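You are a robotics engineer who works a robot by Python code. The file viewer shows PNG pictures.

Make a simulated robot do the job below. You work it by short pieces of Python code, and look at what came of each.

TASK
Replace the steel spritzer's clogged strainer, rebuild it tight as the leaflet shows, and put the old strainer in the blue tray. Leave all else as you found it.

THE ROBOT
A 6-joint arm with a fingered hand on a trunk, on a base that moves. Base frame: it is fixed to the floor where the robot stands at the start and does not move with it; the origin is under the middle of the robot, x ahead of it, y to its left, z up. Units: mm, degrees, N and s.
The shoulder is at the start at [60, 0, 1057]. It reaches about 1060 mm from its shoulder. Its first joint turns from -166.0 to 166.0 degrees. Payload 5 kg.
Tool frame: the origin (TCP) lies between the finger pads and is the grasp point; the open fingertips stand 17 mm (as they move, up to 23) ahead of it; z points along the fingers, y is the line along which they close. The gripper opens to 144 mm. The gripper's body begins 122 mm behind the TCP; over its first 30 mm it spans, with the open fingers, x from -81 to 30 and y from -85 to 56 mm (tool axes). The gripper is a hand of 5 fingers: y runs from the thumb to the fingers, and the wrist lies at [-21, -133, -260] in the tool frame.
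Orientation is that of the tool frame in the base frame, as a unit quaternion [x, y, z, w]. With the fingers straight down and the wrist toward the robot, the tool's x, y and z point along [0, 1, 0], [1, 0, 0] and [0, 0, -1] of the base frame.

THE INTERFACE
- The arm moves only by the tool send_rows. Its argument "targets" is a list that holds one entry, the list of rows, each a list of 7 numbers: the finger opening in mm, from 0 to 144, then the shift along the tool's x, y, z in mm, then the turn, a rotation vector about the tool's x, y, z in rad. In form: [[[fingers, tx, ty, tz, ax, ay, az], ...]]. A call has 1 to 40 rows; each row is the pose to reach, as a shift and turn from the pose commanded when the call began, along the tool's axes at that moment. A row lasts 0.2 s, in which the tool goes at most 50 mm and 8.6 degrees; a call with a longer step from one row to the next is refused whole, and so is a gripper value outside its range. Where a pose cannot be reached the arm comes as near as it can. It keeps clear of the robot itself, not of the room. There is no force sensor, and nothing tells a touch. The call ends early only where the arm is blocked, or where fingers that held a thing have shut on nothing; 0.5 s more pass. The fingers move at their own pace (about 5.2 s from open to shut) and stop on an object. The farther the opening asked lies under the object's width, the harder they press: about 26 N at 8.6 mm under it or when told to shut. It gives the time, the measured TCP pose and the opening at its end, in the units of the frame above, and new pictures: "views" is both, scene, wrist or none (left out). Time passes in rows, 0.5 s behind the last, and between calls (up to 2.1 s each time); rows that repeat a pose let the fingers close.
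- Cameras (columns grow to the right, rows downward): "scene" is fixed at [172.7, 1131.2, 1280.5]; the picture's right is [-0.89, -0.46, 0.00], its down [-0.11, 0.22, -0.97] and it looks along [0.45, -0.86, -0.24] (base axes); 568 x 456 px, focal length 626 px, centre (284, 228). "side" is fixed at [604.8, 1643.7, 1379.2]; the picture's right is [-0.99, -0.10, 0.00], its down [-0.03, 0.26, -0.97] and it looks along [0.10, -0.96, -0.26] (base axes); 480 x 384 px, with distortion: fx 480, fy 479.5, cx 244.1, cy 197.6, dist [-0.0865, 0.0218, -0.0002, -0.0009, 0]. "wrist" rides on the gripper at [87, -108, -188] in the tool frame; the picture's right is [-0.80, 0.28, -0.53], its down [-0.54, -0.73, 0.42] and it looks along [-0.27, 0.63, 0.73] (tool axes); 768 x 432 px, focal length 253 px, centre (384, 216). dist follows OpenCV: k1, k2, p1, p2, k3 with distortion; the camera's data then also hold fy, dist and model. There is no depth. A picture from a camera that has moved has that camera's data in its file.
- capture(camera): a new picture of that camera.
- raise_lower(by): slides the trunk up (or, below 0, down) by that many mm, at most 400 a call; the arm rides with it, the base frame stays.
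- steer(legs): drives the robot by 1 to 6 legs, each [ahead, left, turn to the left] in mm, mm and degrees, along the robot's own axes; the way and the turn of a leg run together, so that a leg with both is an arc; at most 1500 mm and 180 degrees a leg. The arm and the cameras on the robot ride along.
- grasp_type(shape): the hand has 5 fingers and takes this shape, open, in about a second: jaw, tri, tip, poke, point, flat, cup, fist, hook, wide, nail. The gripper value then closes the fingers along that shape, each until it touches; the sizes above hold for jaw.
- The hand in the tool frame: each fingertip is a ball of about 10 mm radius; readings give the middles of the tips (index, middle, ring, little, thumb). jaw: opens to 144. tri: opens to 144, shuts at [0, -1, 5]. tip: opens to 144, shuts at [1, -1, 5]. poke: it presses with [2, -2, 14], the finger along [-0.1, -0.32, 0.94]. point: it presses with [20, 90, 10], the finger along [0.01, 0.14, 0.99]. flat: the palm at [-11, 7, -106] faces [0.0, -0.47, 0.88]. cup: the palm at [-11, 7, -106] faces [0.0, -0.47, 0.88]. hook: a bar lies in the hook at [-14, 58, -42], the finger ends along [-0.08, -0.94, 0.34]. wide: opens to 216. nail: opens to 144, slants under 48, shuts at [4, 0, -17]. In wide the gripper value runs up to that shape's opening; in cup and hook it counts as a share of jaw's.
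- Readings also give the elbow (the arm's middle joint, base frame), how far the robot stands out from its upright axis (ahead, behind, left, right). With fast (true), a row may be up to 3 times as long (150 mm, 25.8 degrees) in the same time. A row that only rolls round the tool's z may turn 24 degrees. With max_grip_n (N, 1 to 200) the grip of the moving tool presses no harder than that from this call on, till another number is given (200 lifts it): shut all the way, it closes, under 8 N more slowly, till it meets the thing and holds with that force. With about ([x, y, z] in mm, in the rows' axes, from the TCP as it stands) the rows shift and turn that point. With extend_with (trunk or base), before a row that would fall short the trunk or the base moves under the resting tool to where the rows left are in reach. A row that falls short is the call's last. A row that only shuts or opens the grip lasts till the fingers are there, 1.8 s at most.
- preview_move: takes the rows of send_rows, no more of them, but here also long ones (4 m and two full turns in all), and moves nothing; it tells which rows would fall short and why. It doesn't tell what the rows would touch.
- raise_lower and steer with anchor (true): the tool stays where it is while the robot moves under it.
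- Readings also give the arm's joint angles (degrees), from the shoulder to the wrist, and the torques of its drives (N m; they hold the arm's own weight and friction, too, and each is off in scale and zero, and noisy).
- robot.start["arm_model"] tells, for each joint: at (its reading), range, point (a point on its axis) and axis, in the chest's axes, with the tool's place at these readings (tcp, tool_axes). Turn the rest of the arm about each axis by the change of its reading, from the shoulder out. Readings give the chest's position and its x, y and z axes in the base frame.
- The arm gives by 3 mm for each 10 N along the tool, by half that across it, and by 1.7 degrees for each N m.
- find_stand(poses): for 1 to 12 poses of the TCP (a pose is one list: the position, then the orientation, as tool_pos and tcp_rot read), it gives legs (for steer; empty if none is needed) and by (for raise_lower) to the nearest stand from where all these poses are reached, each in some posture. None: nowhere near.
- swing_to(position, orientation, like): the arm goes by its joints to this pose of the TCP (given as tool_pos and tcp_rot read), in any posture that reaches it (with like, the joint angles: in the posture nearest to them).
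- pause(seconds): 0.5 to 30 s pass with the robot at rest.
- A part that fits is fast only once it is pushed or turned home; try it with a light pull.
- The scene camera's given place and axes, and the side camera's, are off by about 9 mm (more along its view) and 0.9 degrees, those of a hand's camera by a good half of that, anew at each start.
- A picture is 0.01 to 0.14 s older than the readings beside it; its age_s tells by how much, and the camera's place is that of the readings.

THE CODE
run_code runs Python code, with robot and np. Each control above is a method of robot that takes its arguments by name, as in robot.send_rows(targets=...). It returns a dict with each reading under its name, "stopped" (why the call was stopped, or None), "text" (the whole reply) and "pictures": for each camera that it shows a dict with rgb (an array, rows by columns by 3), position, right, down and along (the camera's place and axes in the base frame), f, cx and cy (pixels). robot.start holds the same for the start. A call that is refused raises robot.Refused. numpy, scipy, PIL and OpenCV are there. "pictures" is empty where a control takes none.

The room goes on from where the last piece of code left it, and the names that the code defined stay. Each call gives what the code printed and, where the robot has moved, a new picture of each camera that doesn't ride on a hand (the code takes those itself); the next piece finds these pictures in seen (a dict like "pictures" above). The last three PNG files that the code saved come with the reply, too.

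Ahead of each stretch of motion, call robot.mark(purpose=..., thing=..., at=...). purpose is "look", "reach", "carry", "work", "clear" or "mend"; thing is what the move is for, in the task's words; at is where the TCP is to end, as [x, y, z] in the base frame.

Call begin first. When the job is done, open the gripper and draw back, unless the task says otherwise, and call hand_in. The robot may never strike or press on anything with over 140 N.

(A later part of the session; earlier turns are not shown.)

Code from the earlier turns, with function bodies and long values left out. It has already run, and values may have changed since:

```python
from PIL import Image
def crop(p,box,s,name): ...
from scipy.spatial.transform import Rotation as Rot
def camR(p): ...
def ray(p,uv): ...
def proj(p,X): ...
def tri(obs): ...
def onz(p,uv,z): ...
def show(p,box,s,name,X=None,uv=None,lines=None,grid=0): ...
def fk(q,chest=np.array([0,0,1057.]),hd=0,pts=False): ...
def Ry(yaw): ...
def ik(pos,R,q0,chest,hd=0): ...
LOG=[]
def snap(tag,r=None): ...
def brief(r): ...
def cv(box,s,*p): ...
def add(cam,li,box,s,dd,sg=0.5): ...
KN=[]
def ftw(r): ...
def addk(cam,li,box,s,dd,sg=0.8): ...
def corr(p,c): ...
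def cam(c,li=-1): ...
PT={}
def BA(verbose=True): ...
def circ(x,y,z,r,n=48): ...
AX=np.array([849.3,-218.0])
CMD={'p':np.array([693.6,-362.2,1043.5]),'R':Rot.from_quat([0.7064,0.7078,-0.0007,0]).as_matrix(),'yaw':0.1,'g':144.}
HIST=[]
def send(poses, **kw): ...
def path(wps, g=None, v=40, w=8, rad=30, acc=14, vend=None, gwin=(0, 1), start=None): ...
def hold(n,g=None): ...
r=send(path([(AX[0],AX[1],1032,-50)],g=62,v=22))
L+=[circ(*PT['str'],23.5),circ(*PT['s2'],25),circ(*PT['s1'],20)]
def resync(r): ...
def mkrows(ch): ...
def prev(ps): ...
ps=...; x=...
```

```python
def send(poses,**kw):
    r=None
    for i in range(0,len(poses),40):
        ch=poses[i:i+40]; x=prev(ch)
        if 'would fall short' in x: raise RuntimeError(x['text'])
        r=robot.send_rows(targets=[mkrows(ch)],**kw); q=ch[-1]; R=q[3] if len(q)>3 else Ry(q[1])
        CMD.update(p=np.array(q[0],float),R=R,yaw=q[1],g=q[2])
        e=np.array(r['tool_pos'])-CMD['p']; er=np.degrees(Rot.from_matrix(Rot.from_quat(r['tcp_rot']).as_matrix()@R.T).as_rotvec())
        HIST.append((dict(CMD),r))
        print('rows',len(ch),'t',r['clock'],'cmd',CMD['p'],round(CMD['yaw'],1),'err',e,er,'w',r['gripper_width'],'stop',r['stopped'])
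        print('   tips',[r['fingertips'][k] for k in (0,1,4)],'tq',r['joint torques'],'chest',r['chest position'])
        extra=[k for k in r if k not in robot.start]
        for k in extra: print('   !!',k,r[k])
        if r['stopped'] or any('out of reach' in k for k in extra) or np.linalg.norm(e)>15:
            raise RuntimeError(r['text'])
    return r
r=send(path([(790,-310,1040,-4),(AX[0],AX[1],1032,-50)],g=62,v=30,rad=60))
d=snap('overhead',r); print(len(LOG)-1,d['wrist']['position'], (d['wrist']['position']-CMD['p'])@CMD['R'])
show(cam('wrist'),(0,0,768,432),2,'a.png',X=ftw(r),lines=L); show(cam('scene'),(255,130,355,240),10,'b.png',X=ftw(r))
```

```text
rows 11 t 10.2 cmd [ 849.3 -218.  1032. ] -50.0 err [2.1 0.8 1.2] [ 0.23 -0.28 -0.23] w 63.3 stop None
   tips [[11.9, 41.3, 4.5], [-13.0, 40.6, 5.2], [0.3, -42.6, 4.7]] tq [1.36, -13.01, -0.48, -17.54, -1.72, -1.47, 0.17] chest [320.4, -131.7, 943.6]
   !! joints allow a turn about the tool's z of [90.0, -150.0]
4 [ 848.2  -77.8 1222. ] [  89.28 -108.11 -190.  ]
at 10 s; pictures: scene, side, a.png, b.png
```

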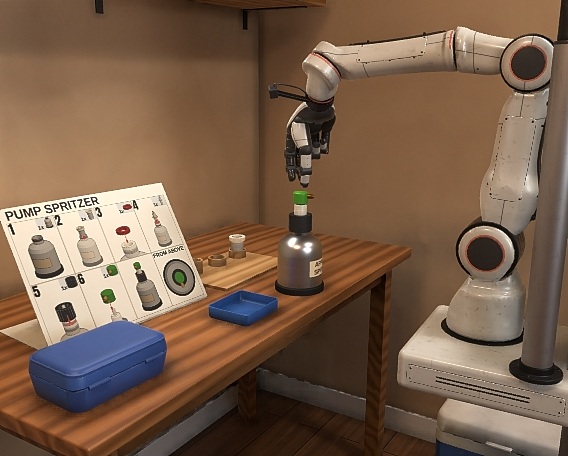

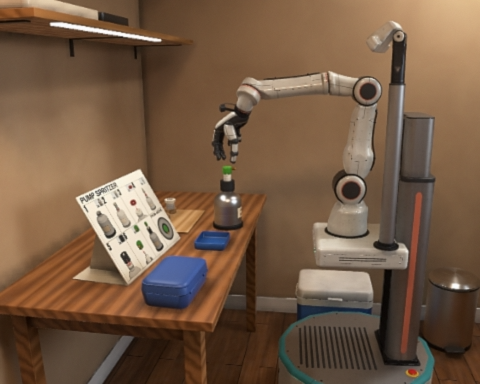

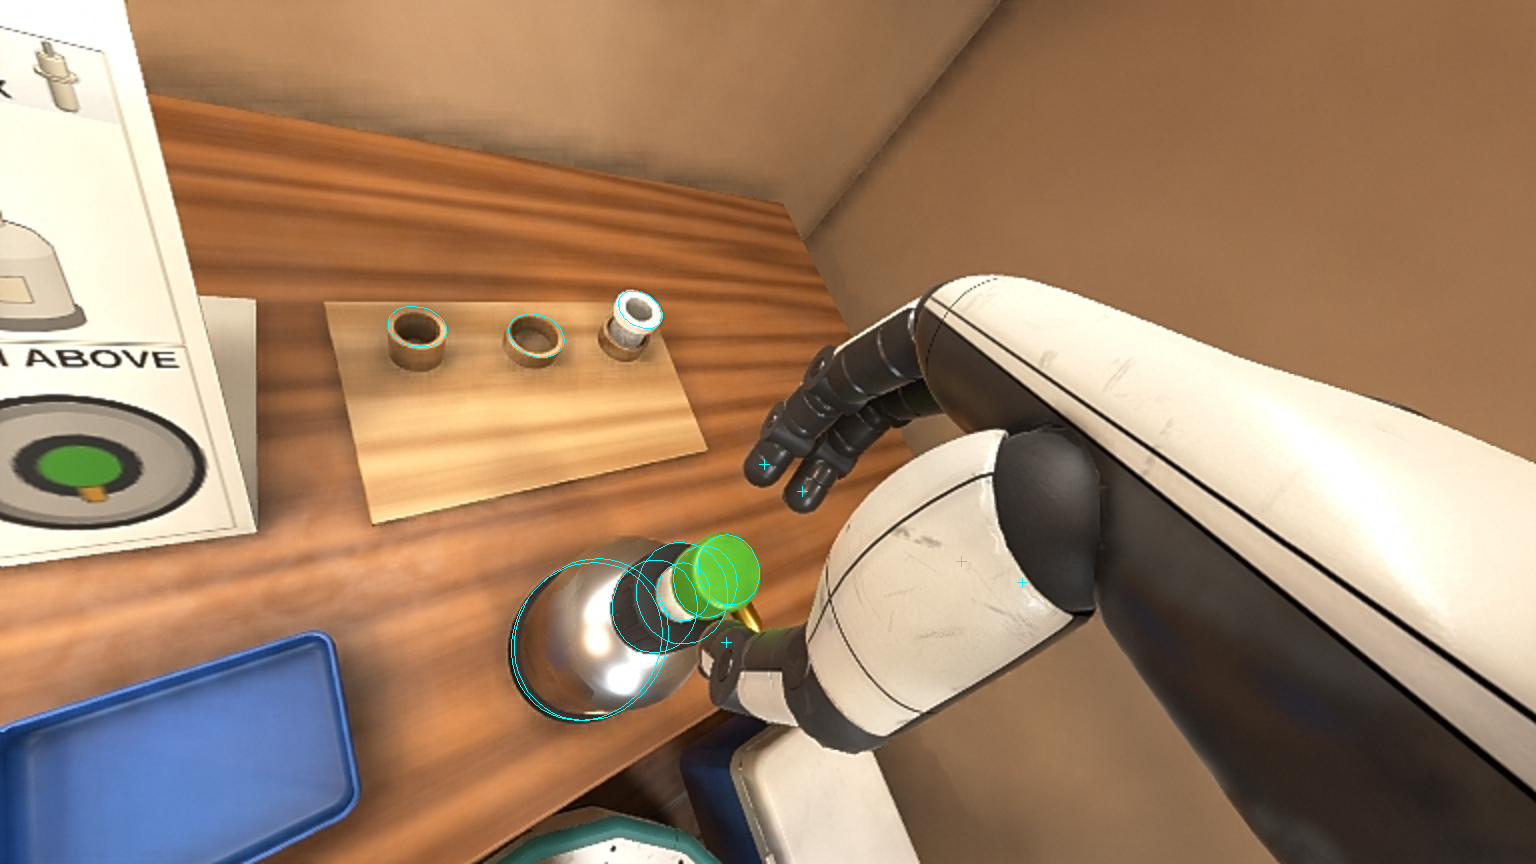

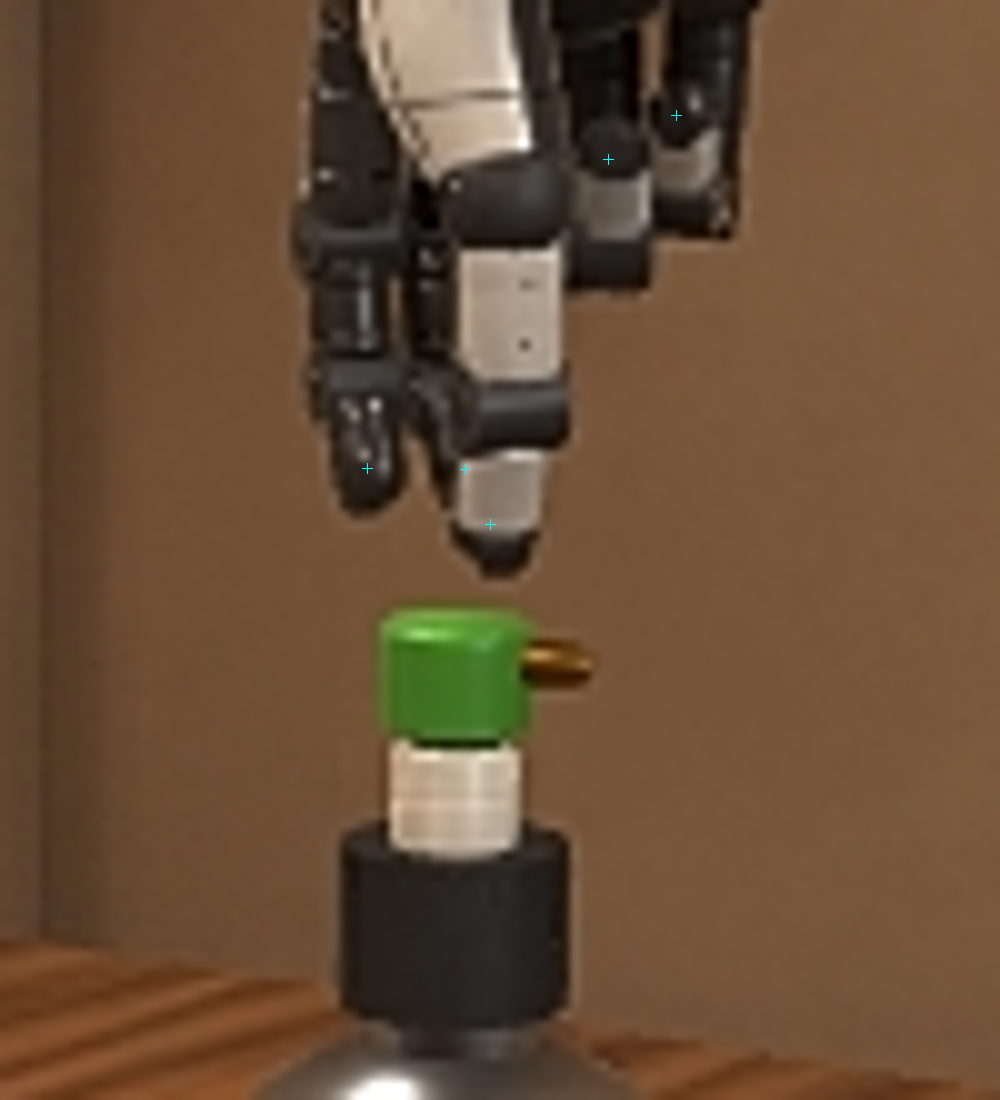

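```python
def toolcam():
    for i,d in enumerate(LOG):
        rr=d['r']; R=Rot.from_quat(rr['tcp_rot']).as_matrix(); w=d['wrist']
        Rc=R.T@camR(w)
        if i==0: Rc0=Rc
        print(i,d['tag'],(w['position']-rr['tool_pos'])@R,np.degrees(Rot.from_matrix(Rc@Rc0.T).as_rotvec()))
toolcam()
show(LOG[4]['wrist'],(110,130,370,280),6,'a.png'); show(LOG[4]['wrist'],(245,200,435,370),7,'b.png'); show(LOG[4]['wrist'],(0,0,80,80),10,'c.png')
```

```text
0 start [  88.99 -109.14 -188.37] [-0.  0. -0.]
1 stand [  88.35 -109.51 -187.17] [-0.01  0.08  0.08]
2 low [  88.55 -109.61 -187.07] [-0.02  0.05  0.09]
3 overhead [  88.45 -108.92 -189.02] [ 0.02 -0.1  -0.07]
4 overhead [  87.91 -109.16 -188.27] [ 0.15 -0.14 -0.09]
at 10 s; pictures: a.png, b.png, c.png
```

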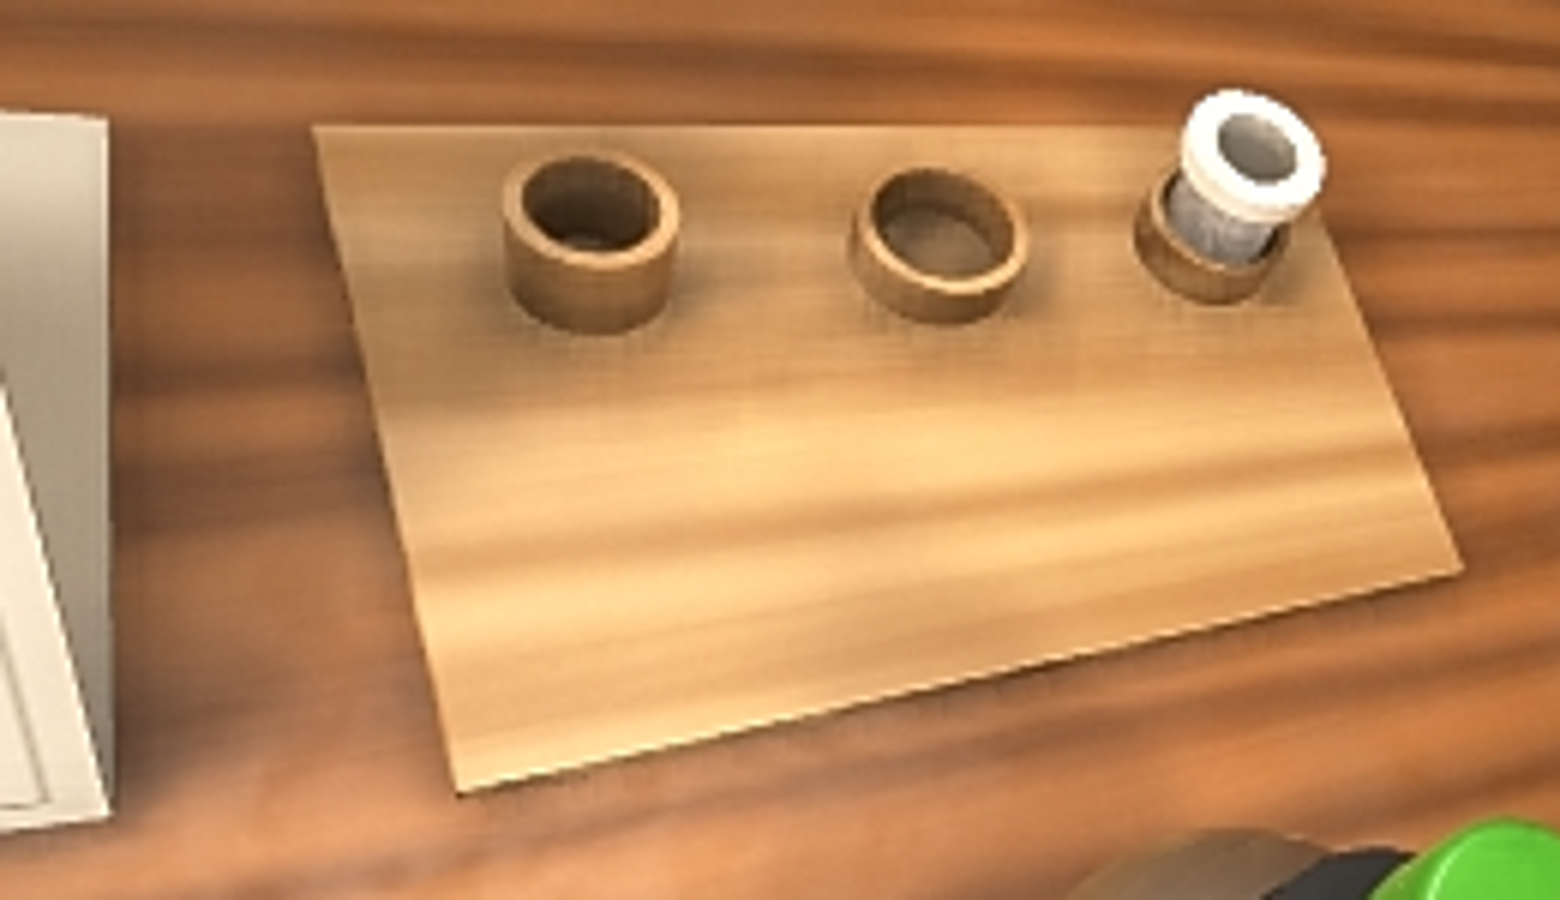

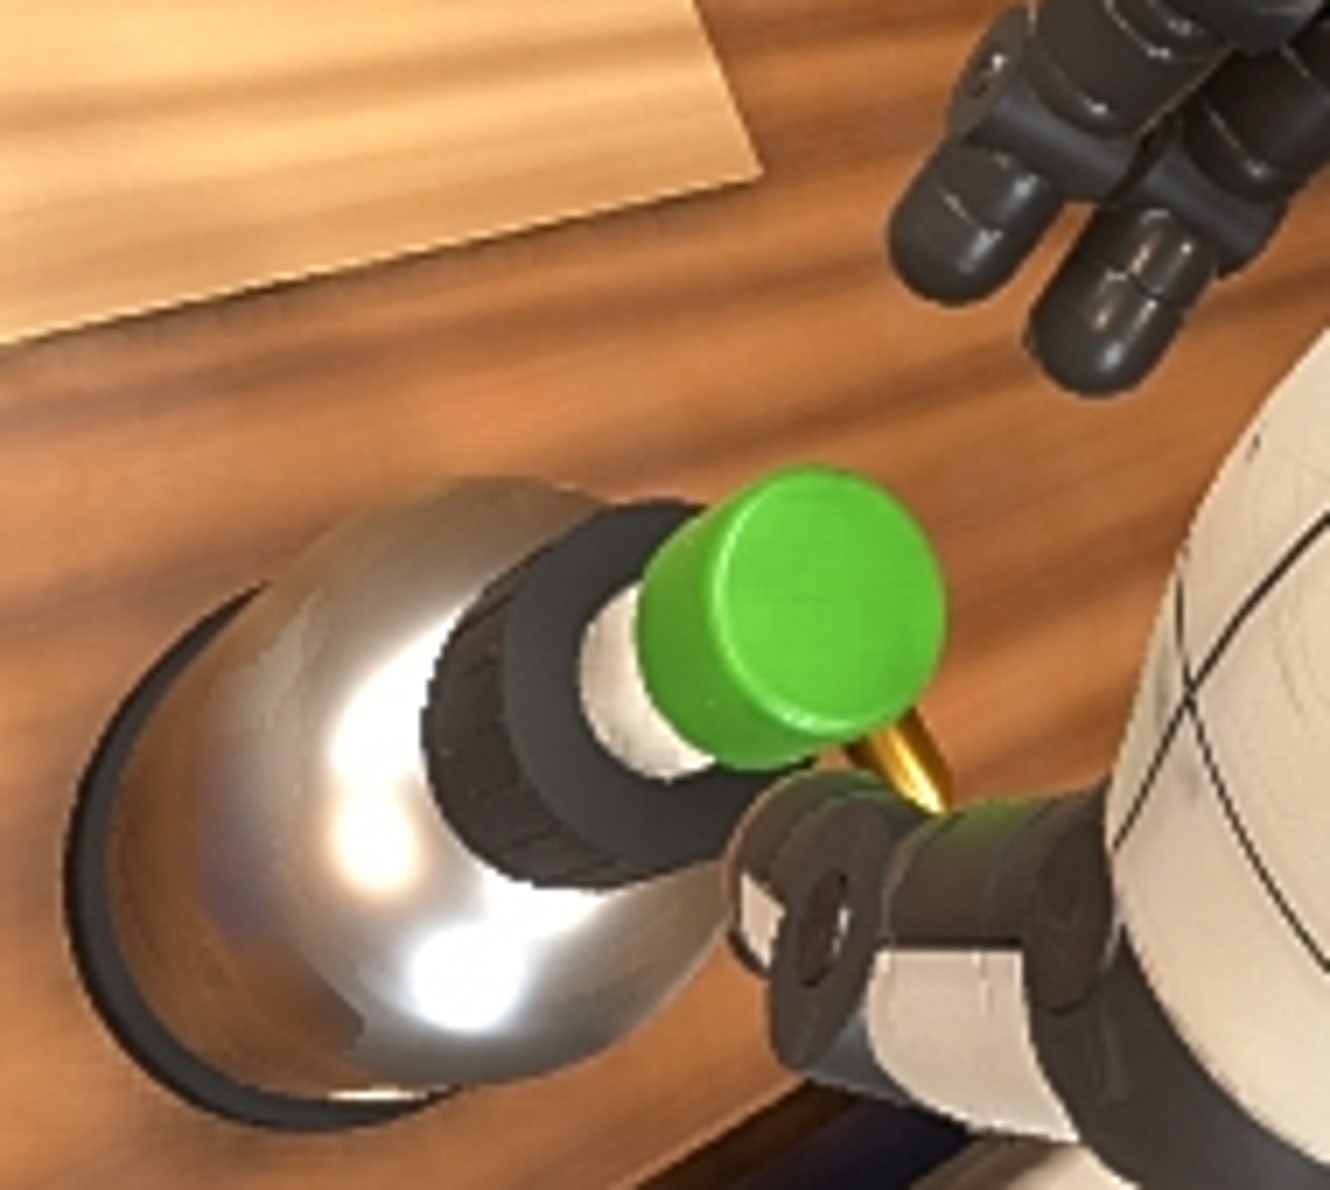

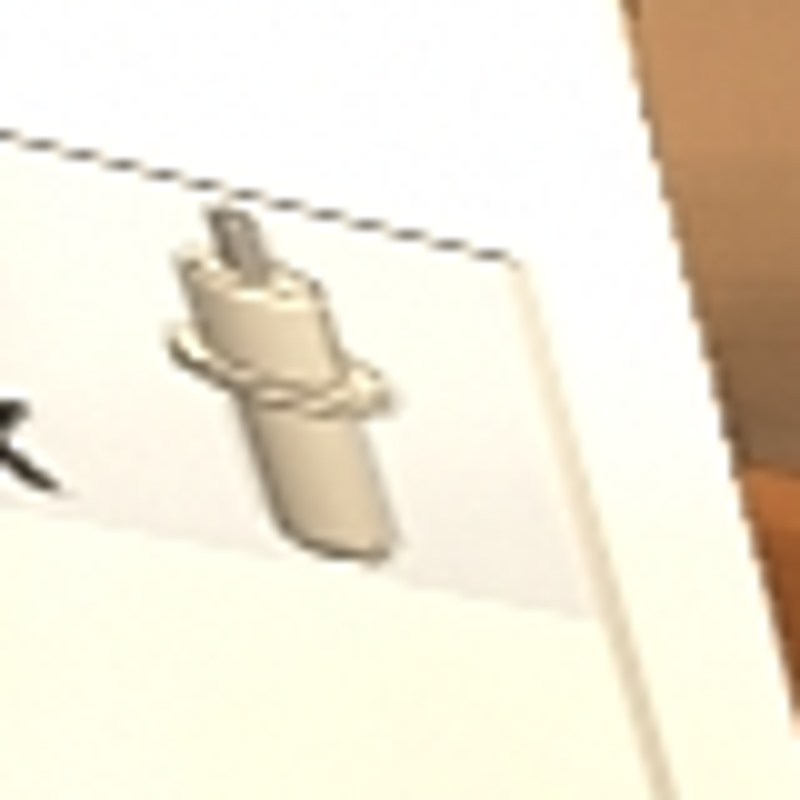

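```python
add('wrist',4,(110,130),6,{'bFL':(313,126),'bNL':(457,795),'bNR':(1464,568),'foot':(108,120),'leaf':(110,816),'s1':(592,203),'s2':(944,228),'str':(1256,146)},0.35)
add('wrist',4,(245,200),7,{'head':(830,593)},0.4)
add('wrist',4,(0,0),2,{'green':(80,465.5)},0.6)
def mount():
    ps=[];Rs=[]
    for d in LOG:
        rr=d['r']; R=Rot.from_quat(rr['tcp_rot']).as_matrix(); w=d['wrist']
        ps.append((w['position']-rr['tool_pos'])@R); Rs.append(R.T@camR(w))
    return np.mean(ps,0),Rot.from_matrix(np.array(Rs)).mean().as_matrix()
def tool(li=-1):
    mp,mR=mount(); w=LOG[li]['wrist']; R=Rot.from_matrix(camR(w)@mR.T).as_matrix(); return w['position']-R@mp,R
def tips(li=-1):
    p,R=tool(li); return np.array(LOG[li]['r']['fingertips'])@R.T+p
for k,v in {0:(952,238),1:(1095,329)}.items(): KN.append(('wrist',4,tips(4)[k],cv((245,200),7,*v),1.0))
for k,v in {0:(364,477),4:(495,527)}.items(): KN.append(('scene',4,tips(4)[k],cv((255,130),10,*v),0.8))
BA()
p,R=tool(); print(p-CMD['p'],np.degrees(Rot.from_matrix(R@CMD['R'].T).as_rotvec()))
```

```text
scene [ 1.    1.39 -0.42  0.3  -0.62 -0.41] [4.11 3.96 3.26 0.15 0.15 0.14]
side [ 0.13 -0.17  3.24 -0.08  0.24  0.59] [4.55 4.48 5.09 0.13 0.14 0.18]
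wrist [ 3.19 -1.03  8.4   0.43 -0.13  0.32] [0.88 0.79 2.03 0.11 0.13 0.14]
bFL [1193.84 -113.82  760.02] [1.72 1.73 1.5 ]
bFR [1175.32 -413.32  760.02] [2.49 1.87 1.5 ]
bNL [ 994.18 -101.92  760.  ] [1.13 1.48 1.48]
bNR [ 978.15 -400.77  760.02] [1.14 1.47 1.49]
foot [1199.94  -73.31  757.42] [2.39 1.79 2.67]
green [1052.67   11.18  812.97] [1.33 1.68 1.67]
head [ 850.17 -217.54  998.55] [0.68 1.11 1.1 ]
labBL [ 806.1  -183.26  795.76] [1.   1.36 1.29]
labTL [ 806.28 -183.65  835.08] [0.96 1.3  1.22]
leaf [1010.99  -42.46  757.53] [1.19 1.57 1.59]
s1 [1137.1  -164.82  796.88] [1.88 1.59 2.2 ]
s2 [1129.66 -259.45  781.69] [1.57 1.61 1.86]
str [1125.64 -355.1   820.92] [1.56 1.65 1.72]
cost 18.771270858374443 big: []
[1.42 0.44 1.43] [ 0.24 -0.11 -0.14]
at 10 s; pictures: none, as the robot has not moved
```

```python
CMD.update(p=p,R=R)
AX=np.array([850.0,-217.9])
def at(xy,z,yaw,c=(-0.2,0.5)):
    o=Ry(yaw)@np.array([c[0],c[1],0]); return (xy[0]-o[0],xy[1]-o[1],z,yaw)
def look(tag,r):
    snap(tag,r); p,R=tool(); print(len(LOG)-1,tag,'tool',p,'err',p-CMD['p'],np.degrees(Rot.from_matrix(R@CMD['R'].T).as_rotvec()))
ps=path([at(AX,989.5,-50)],g=56,v=14)
ps+=[(ps[-1][0],ps[-1][1],0)]*2
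r=send(ps,max_grip_n=22); look('headgrip',r)
show(cam('wrist'),(270,190,460,370),6,'a.png',X=tips()); show(cam('scene'),(255,150,355,260),9,'b.png',X=tips()); show(cam('side'),(190,130,270,210),10,'c.png',X=tips())
```

```text
rows 6 t 13.3 cmd [ 849.83 -217.39  989.5 ] -50.0 err [-1.33 -0.31 -1.2 ] [-0.32 -0.12 -0.23] w 27.2 stop None
   tips [[12.6, 23.3, 5.7], [-12.1, 24.7, 5.0], [-0.4, -25.0, 3.6]] tq [0.15, -13.67, -0.26, -16.84, -1.35, -1.02, 0.12] chest [320.5, -131.9, 943.6]
   !! joints allow a turn about the tool's z of [110.0, -150.0]
5 headgrip tool [ 848.95 -219.69  987.44] err [-0.88 -2.3  -2.06] [-0.24 -0.11 -0.24]
at 13 s; pictures: scene, side, a.png, b.png, c.png
```

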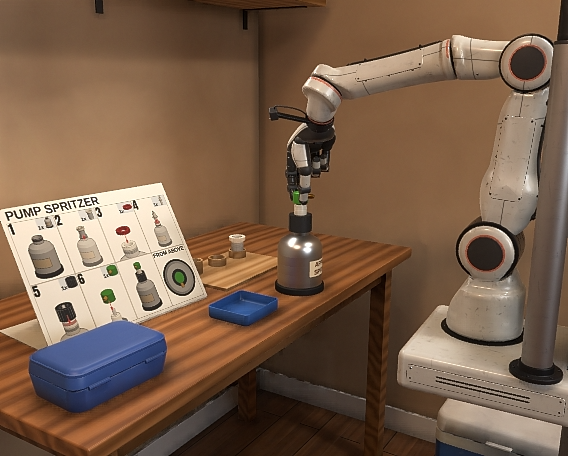

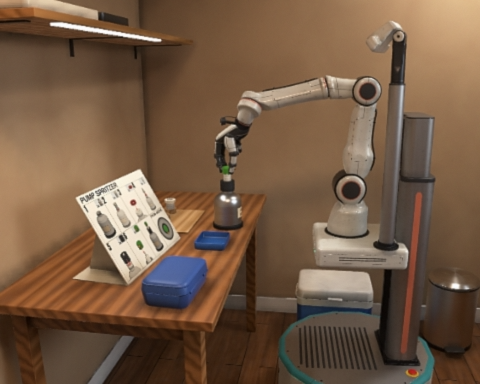

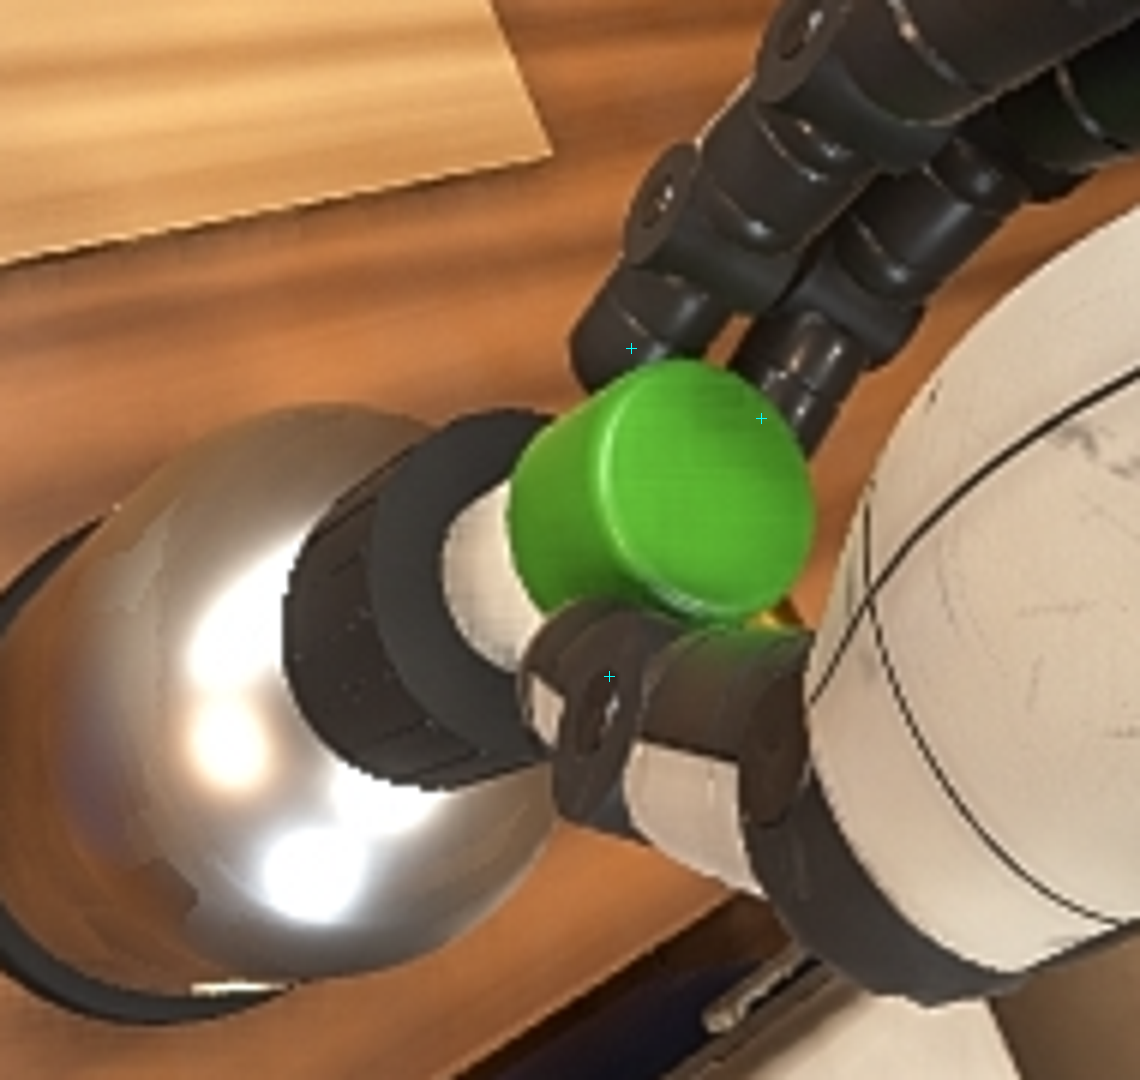

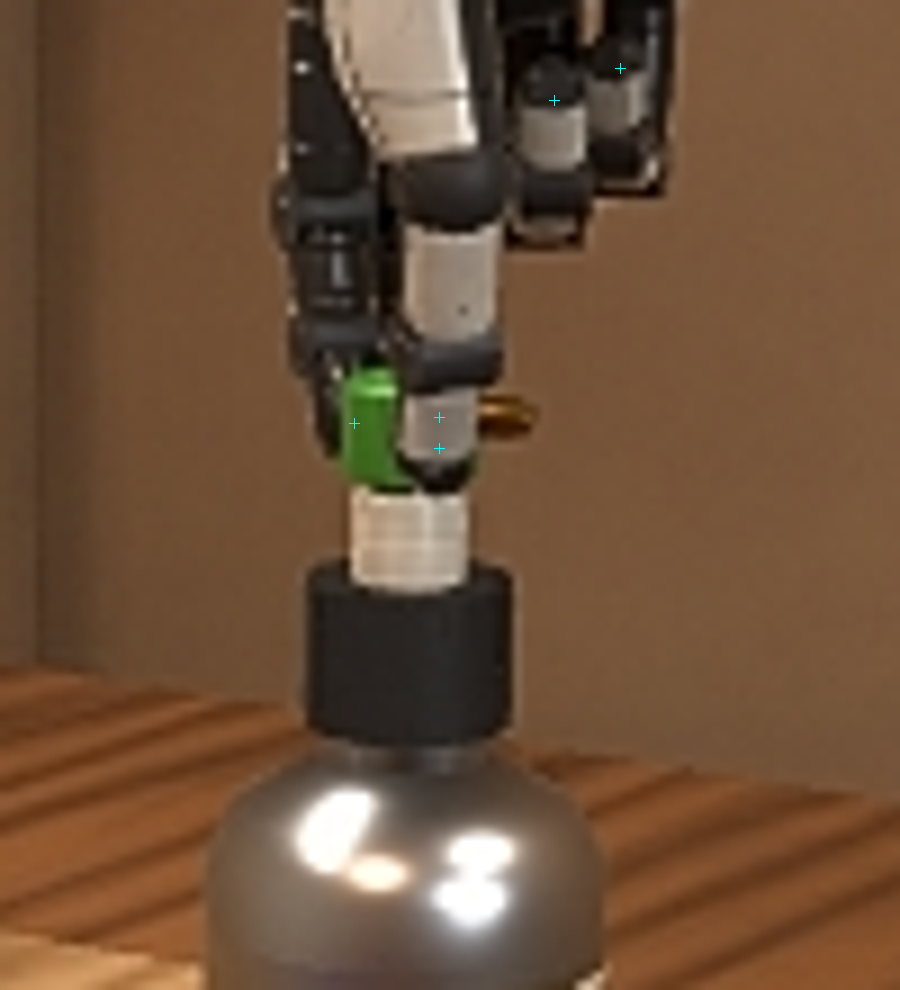

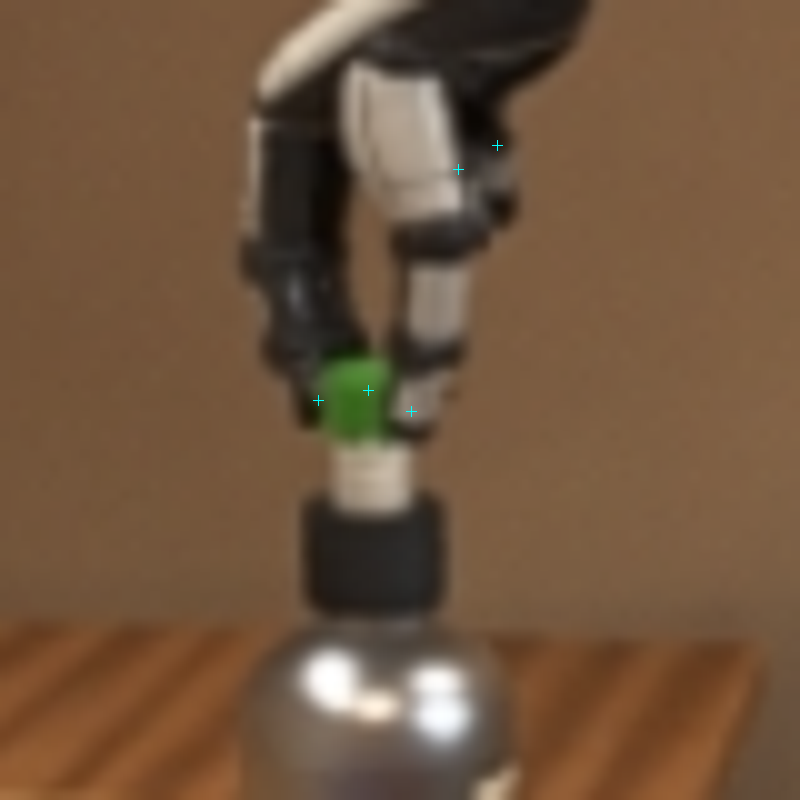

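```python
HEADGRIP=dict(CMD)
robot.mark(purpose='work',thing='spritzer head',at=[850,-217,1004])
x,y,z=CMD['p']
r=send(path([(x,y,z+14,-50)],v=5)); look('headpull',r)
def views(zc=None,X=None,lines=None,half=60):
    c=CMD['p'].copy()
    if zc is not None: c[2]=zc
    show(cam('wrist'),(250,180,470,370),5.5,'a.png',X=X,lines=lines)
    u,v=np.round(proj(cam('scene'),c)).astype(int); a=show(cam('scene'),(u-40,v-half,u+40,v+half),9,'b.png',X=X,lines=lines)
    u,v=np.round(proj(cam('side'),c)).astype(int); h=int(half*2/3); b=show(cam('side'),(u-26,v-h,u+26,v+h),13.5,'b.png',X=X,lines=lines)
    im=Image.new('RGB',(a.width+b.width,a.height)); im.paste(a,(0,0)); im.paste(b,(a.width,0)); im.save('b.png')
views(890,half=66)
```

```text
rows 3 t 14.4 cmd [ 849.83 -217.39 1003.5 ] -50.0 err [-0.73  0.79  0.1 ] [-0.18 -0.19 -0.23] w 26.8 stop None
   tips [[12.8, 23.6, 6.3], [-12.1, 24.7, 5.0], [-0.6, -26.3, 4.3]] tq [1.56, -12.8, -0.47, -17.29, -1.69, -1.25, 0.13] chest [320.3, -131.7, 943.7]
   !! joints allow a turn about the tool's z of [100.0, -150.0]
6 headpull tool [ 849.83 -218.36 1002.54] err [ 0.   -0.97 -0.96] [-0.17 -0.2  -0.17]
at 14 s; pictures: scene, side, a.png, b.png
```

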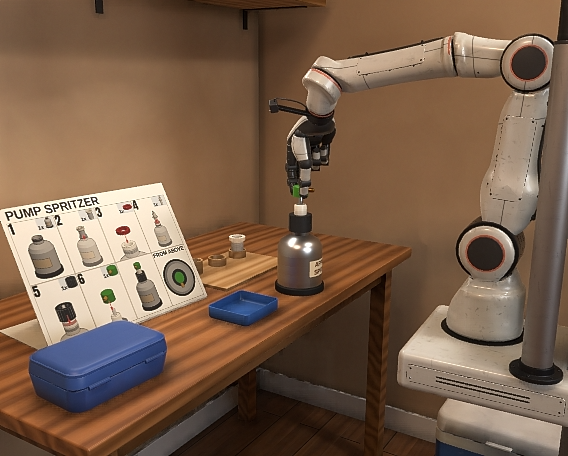

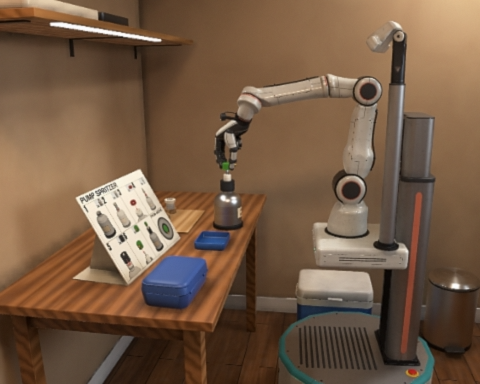

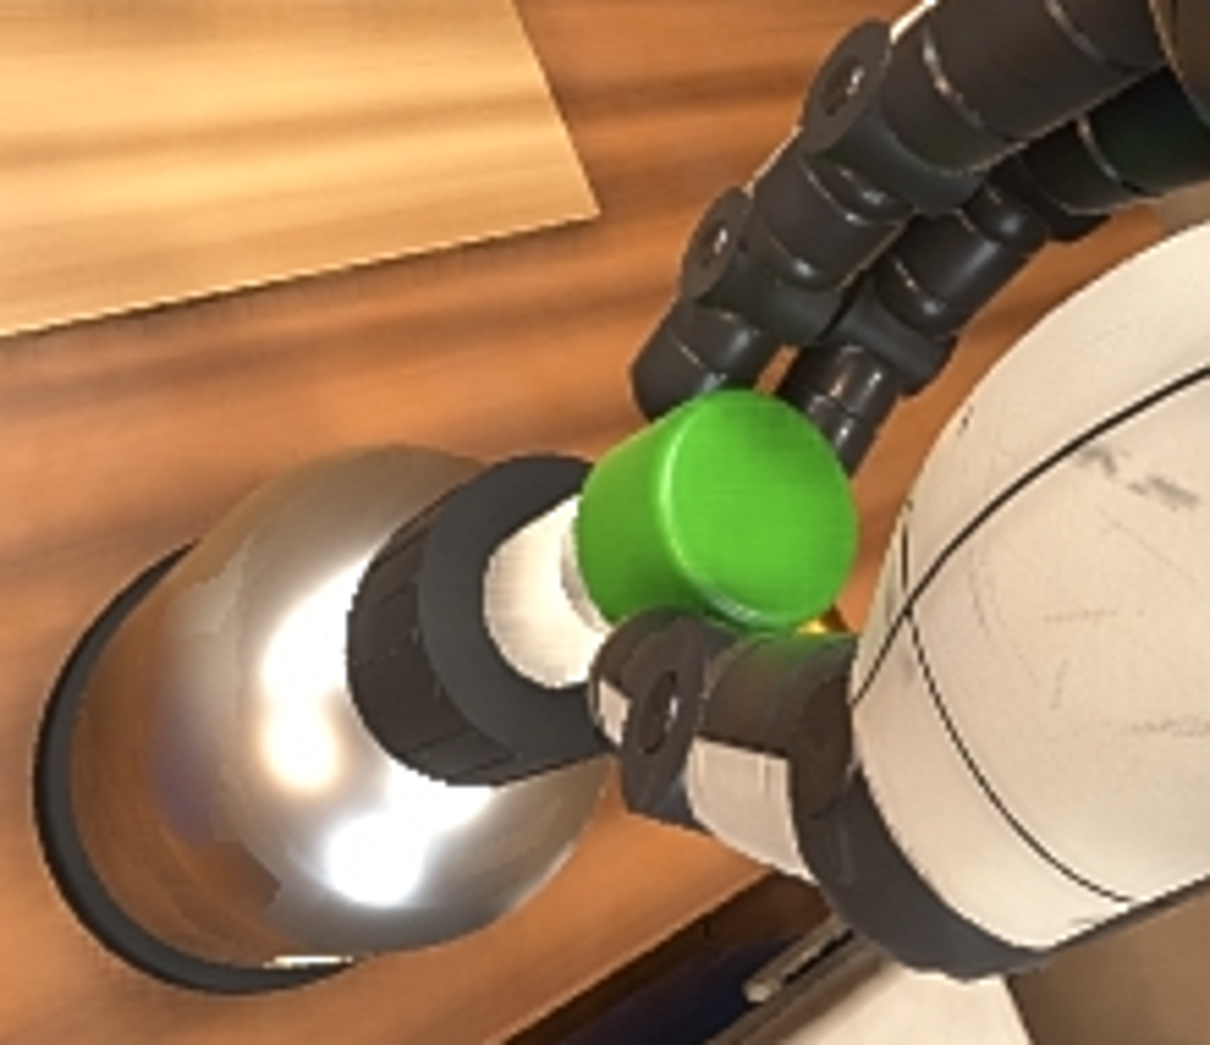

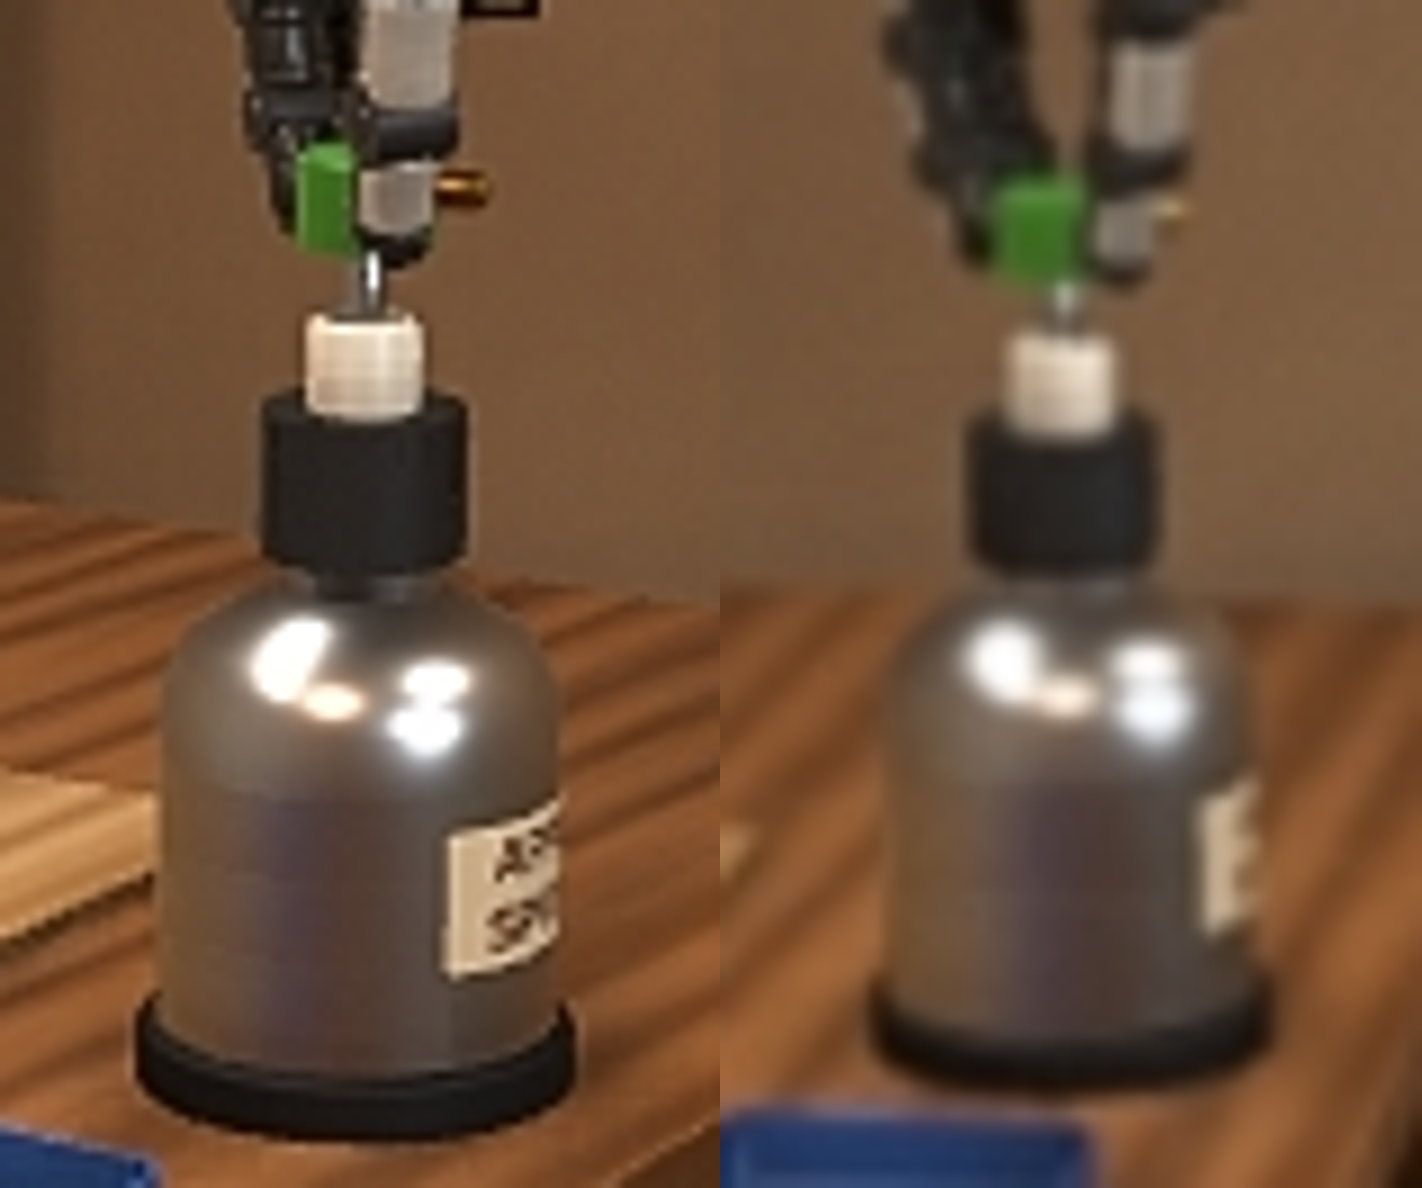

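```python
CH=np.array([320.2,-131.7,943.6]); TOP=[992]
def obst():
    o={}
    o['bottle']=np.vstack([circ(*AX,z,rr,16) for z,rr in [(770,62),(820,56),(855,56),(880,45),(900,28),(920,28),(943,28),(972,18),(TOP[0],18)] if z<=TOP[0]])
    a=np.array([1011,-42,757.]);b=np.array([1160,-68,1016.]);e=np.array([65,400,0.])
    o['leaf']=np.array([a+(b-a)*s+e*t for s in np.linspace(0,1,20) for t in np.linspace(0,1,25)])
    return o
def segd(Q,a,b):
    t=np.clip((Q-a)@(b-a)/max((b-a)@(b-a),1e-9),0,1); return np.linalg.norm(Q-a-np.outer(t,b-a),axis=1).min()
def clear(ps):
    O=obst(); q=np.array(HIST[-1][1]['joint angles']); best={}; m6=999
    for k,p_ in enumerate(ps):
        R=Ry(p_[1]); q,e=ik(p_[0],R,q,CH); _,_,J=fk(q,CH,pts=True); T=lambda *v: p_[0]+R@np.array(v,float); m6=min(m6,abs(q[5]))
        caps={'fore':(J[4],J[5],50),'wrist':(T(-21,-133,-260),T(-21,-80,-190),48),'palm':(T(-21,-70,-175),T(-21,25,-100),40),'cam':(T(87,-108,-188),T(20,-100,-215),32),'ring':(T(-40,10,-65),T(-62,10,-75),22),'thumb':(T(0,-45,-120),T(0,-45,-20),20)}
        for n,(a,b,rr) in caps.items():
            for on,Q in O.items():
                dd=segd(Q,a,b)-rr
                if dd<best.get((n,on),(999,))[0]: best[n,on]=(round(dd),k)
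    print('n',len(ps),'min q6',round(m6),{k:v for k,v in best.items() if v[0]<60})
HEADXY=np.array([1035.,-345.])
ps=path([(x,y,1040,-50,14),(945,-283,1015,-50),at(HEADXY,860,-50),at(HEADXY,790,-50)+(20,)],rad=[18,50,40],v=36)
clear(ps)
robot.mark(purpose='carry',thing='spritzer head',at=[1035,-345,777])
r=send(ps); look('headover',r)
views(790,lines=[circ(*HEADXY,760,18.5)],half=36)
```

```text
n 16 min q6 39 {('fore', 'bottle'): (39, 15), ('wrist', 'bottle'): (46, 15), ('thumb', 'bottle'): (29, 0)}
rows 16 t 18.0 cmd [1034.83 -344.49  790.  ] -50.0 err [-0.83 -1.11  0.7 ] [-0.22 -0.08 -0.23] w 27.8 stop None
   tips [[12.8, 22.7, 6.7], [-11.9, 24.4, 5.4], [-0.6, -26.3, 4.3]] tq [0.73, -27.69, -0.53, -16.07, -1.25, -1.01, 0.21] chest [320.3, -132.3, 944.9]
   !! joints allow a turn about the tool's z of [90.0, -20.0]
7 headover tool [1033.31 -345.04  791.08] err [-1.52 -0.55  1.08] [-0.07 -0.08 -0.23]
at 18 s; pictures: scene, side, a.png, b.png
```

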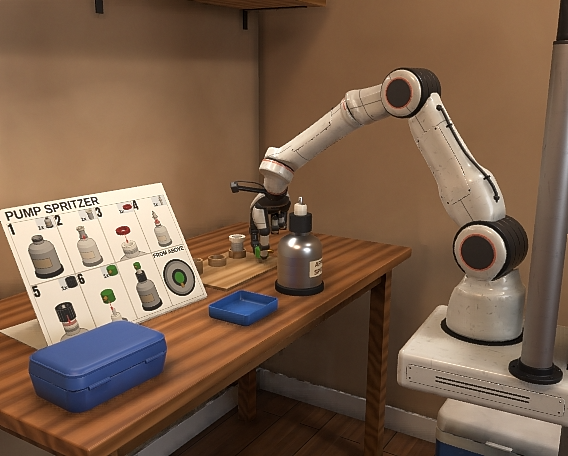

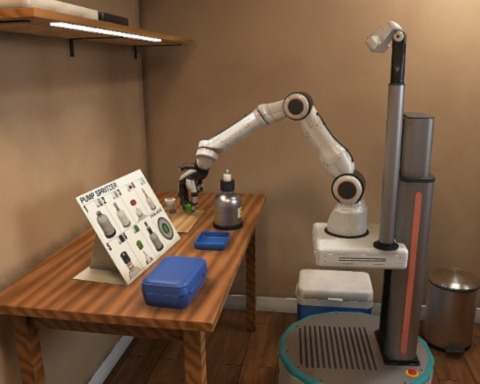

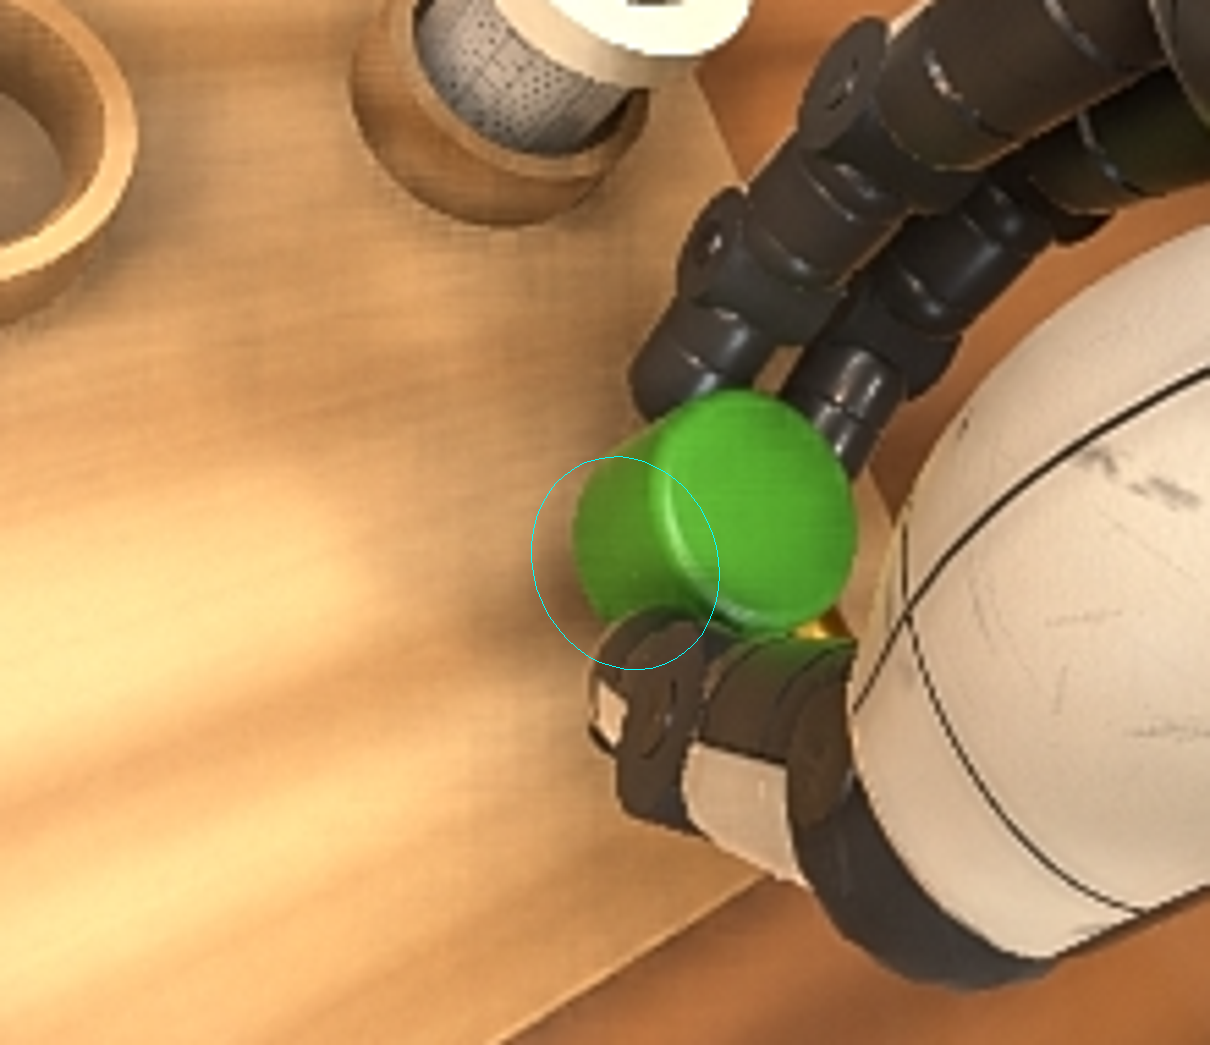

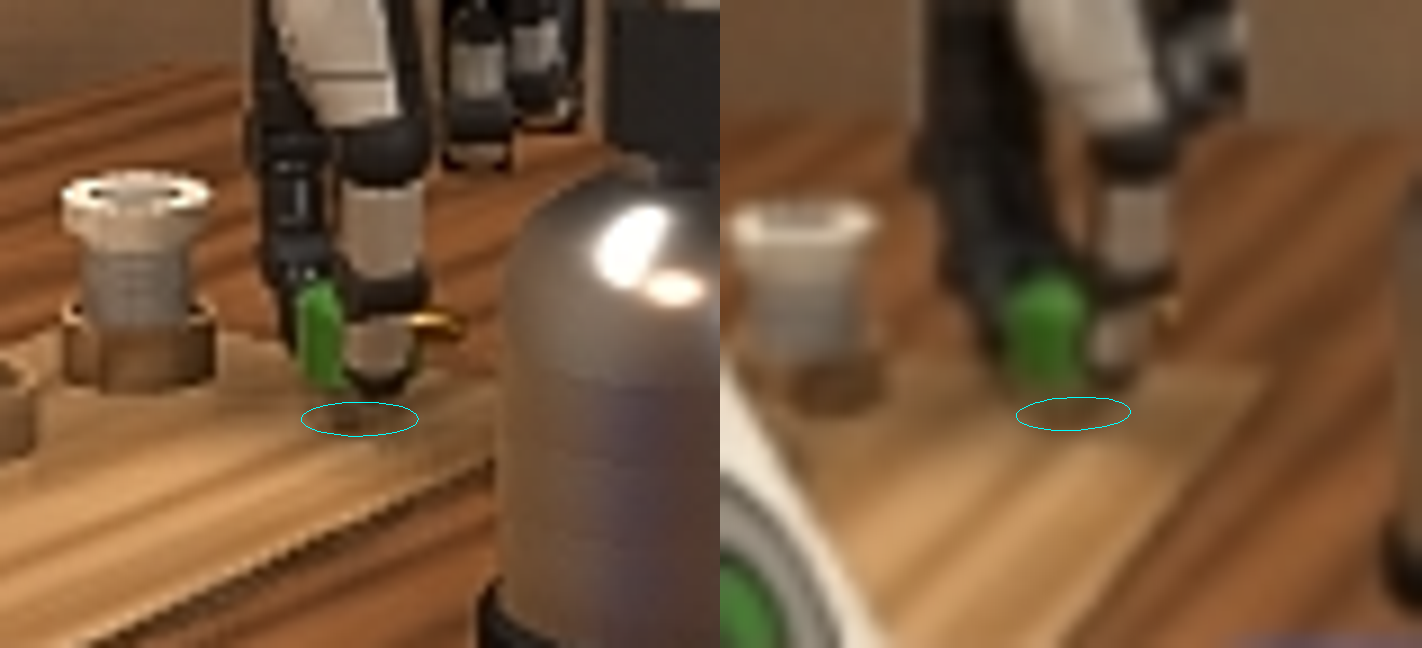

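```python
L2=[circ(*PT['str'],23.5),circ(*PT['s2'],25),circ(*PT['s1'],20)]
show(cam('wrist'),(0,0,768,432),2,'a.png',lines=L2,X=[PT[k] for k in ['bFL','bFR','bNL','bNR']])
show(cam('wrist'),(20,110,420,290),4,'b.png')
print(r['joint angles'])
```

```text
[12.8, 27.5, 0.0, 95.2, -51.9, 38.8, 58.3]
at 18 s; pictures: a.png, b.png
```

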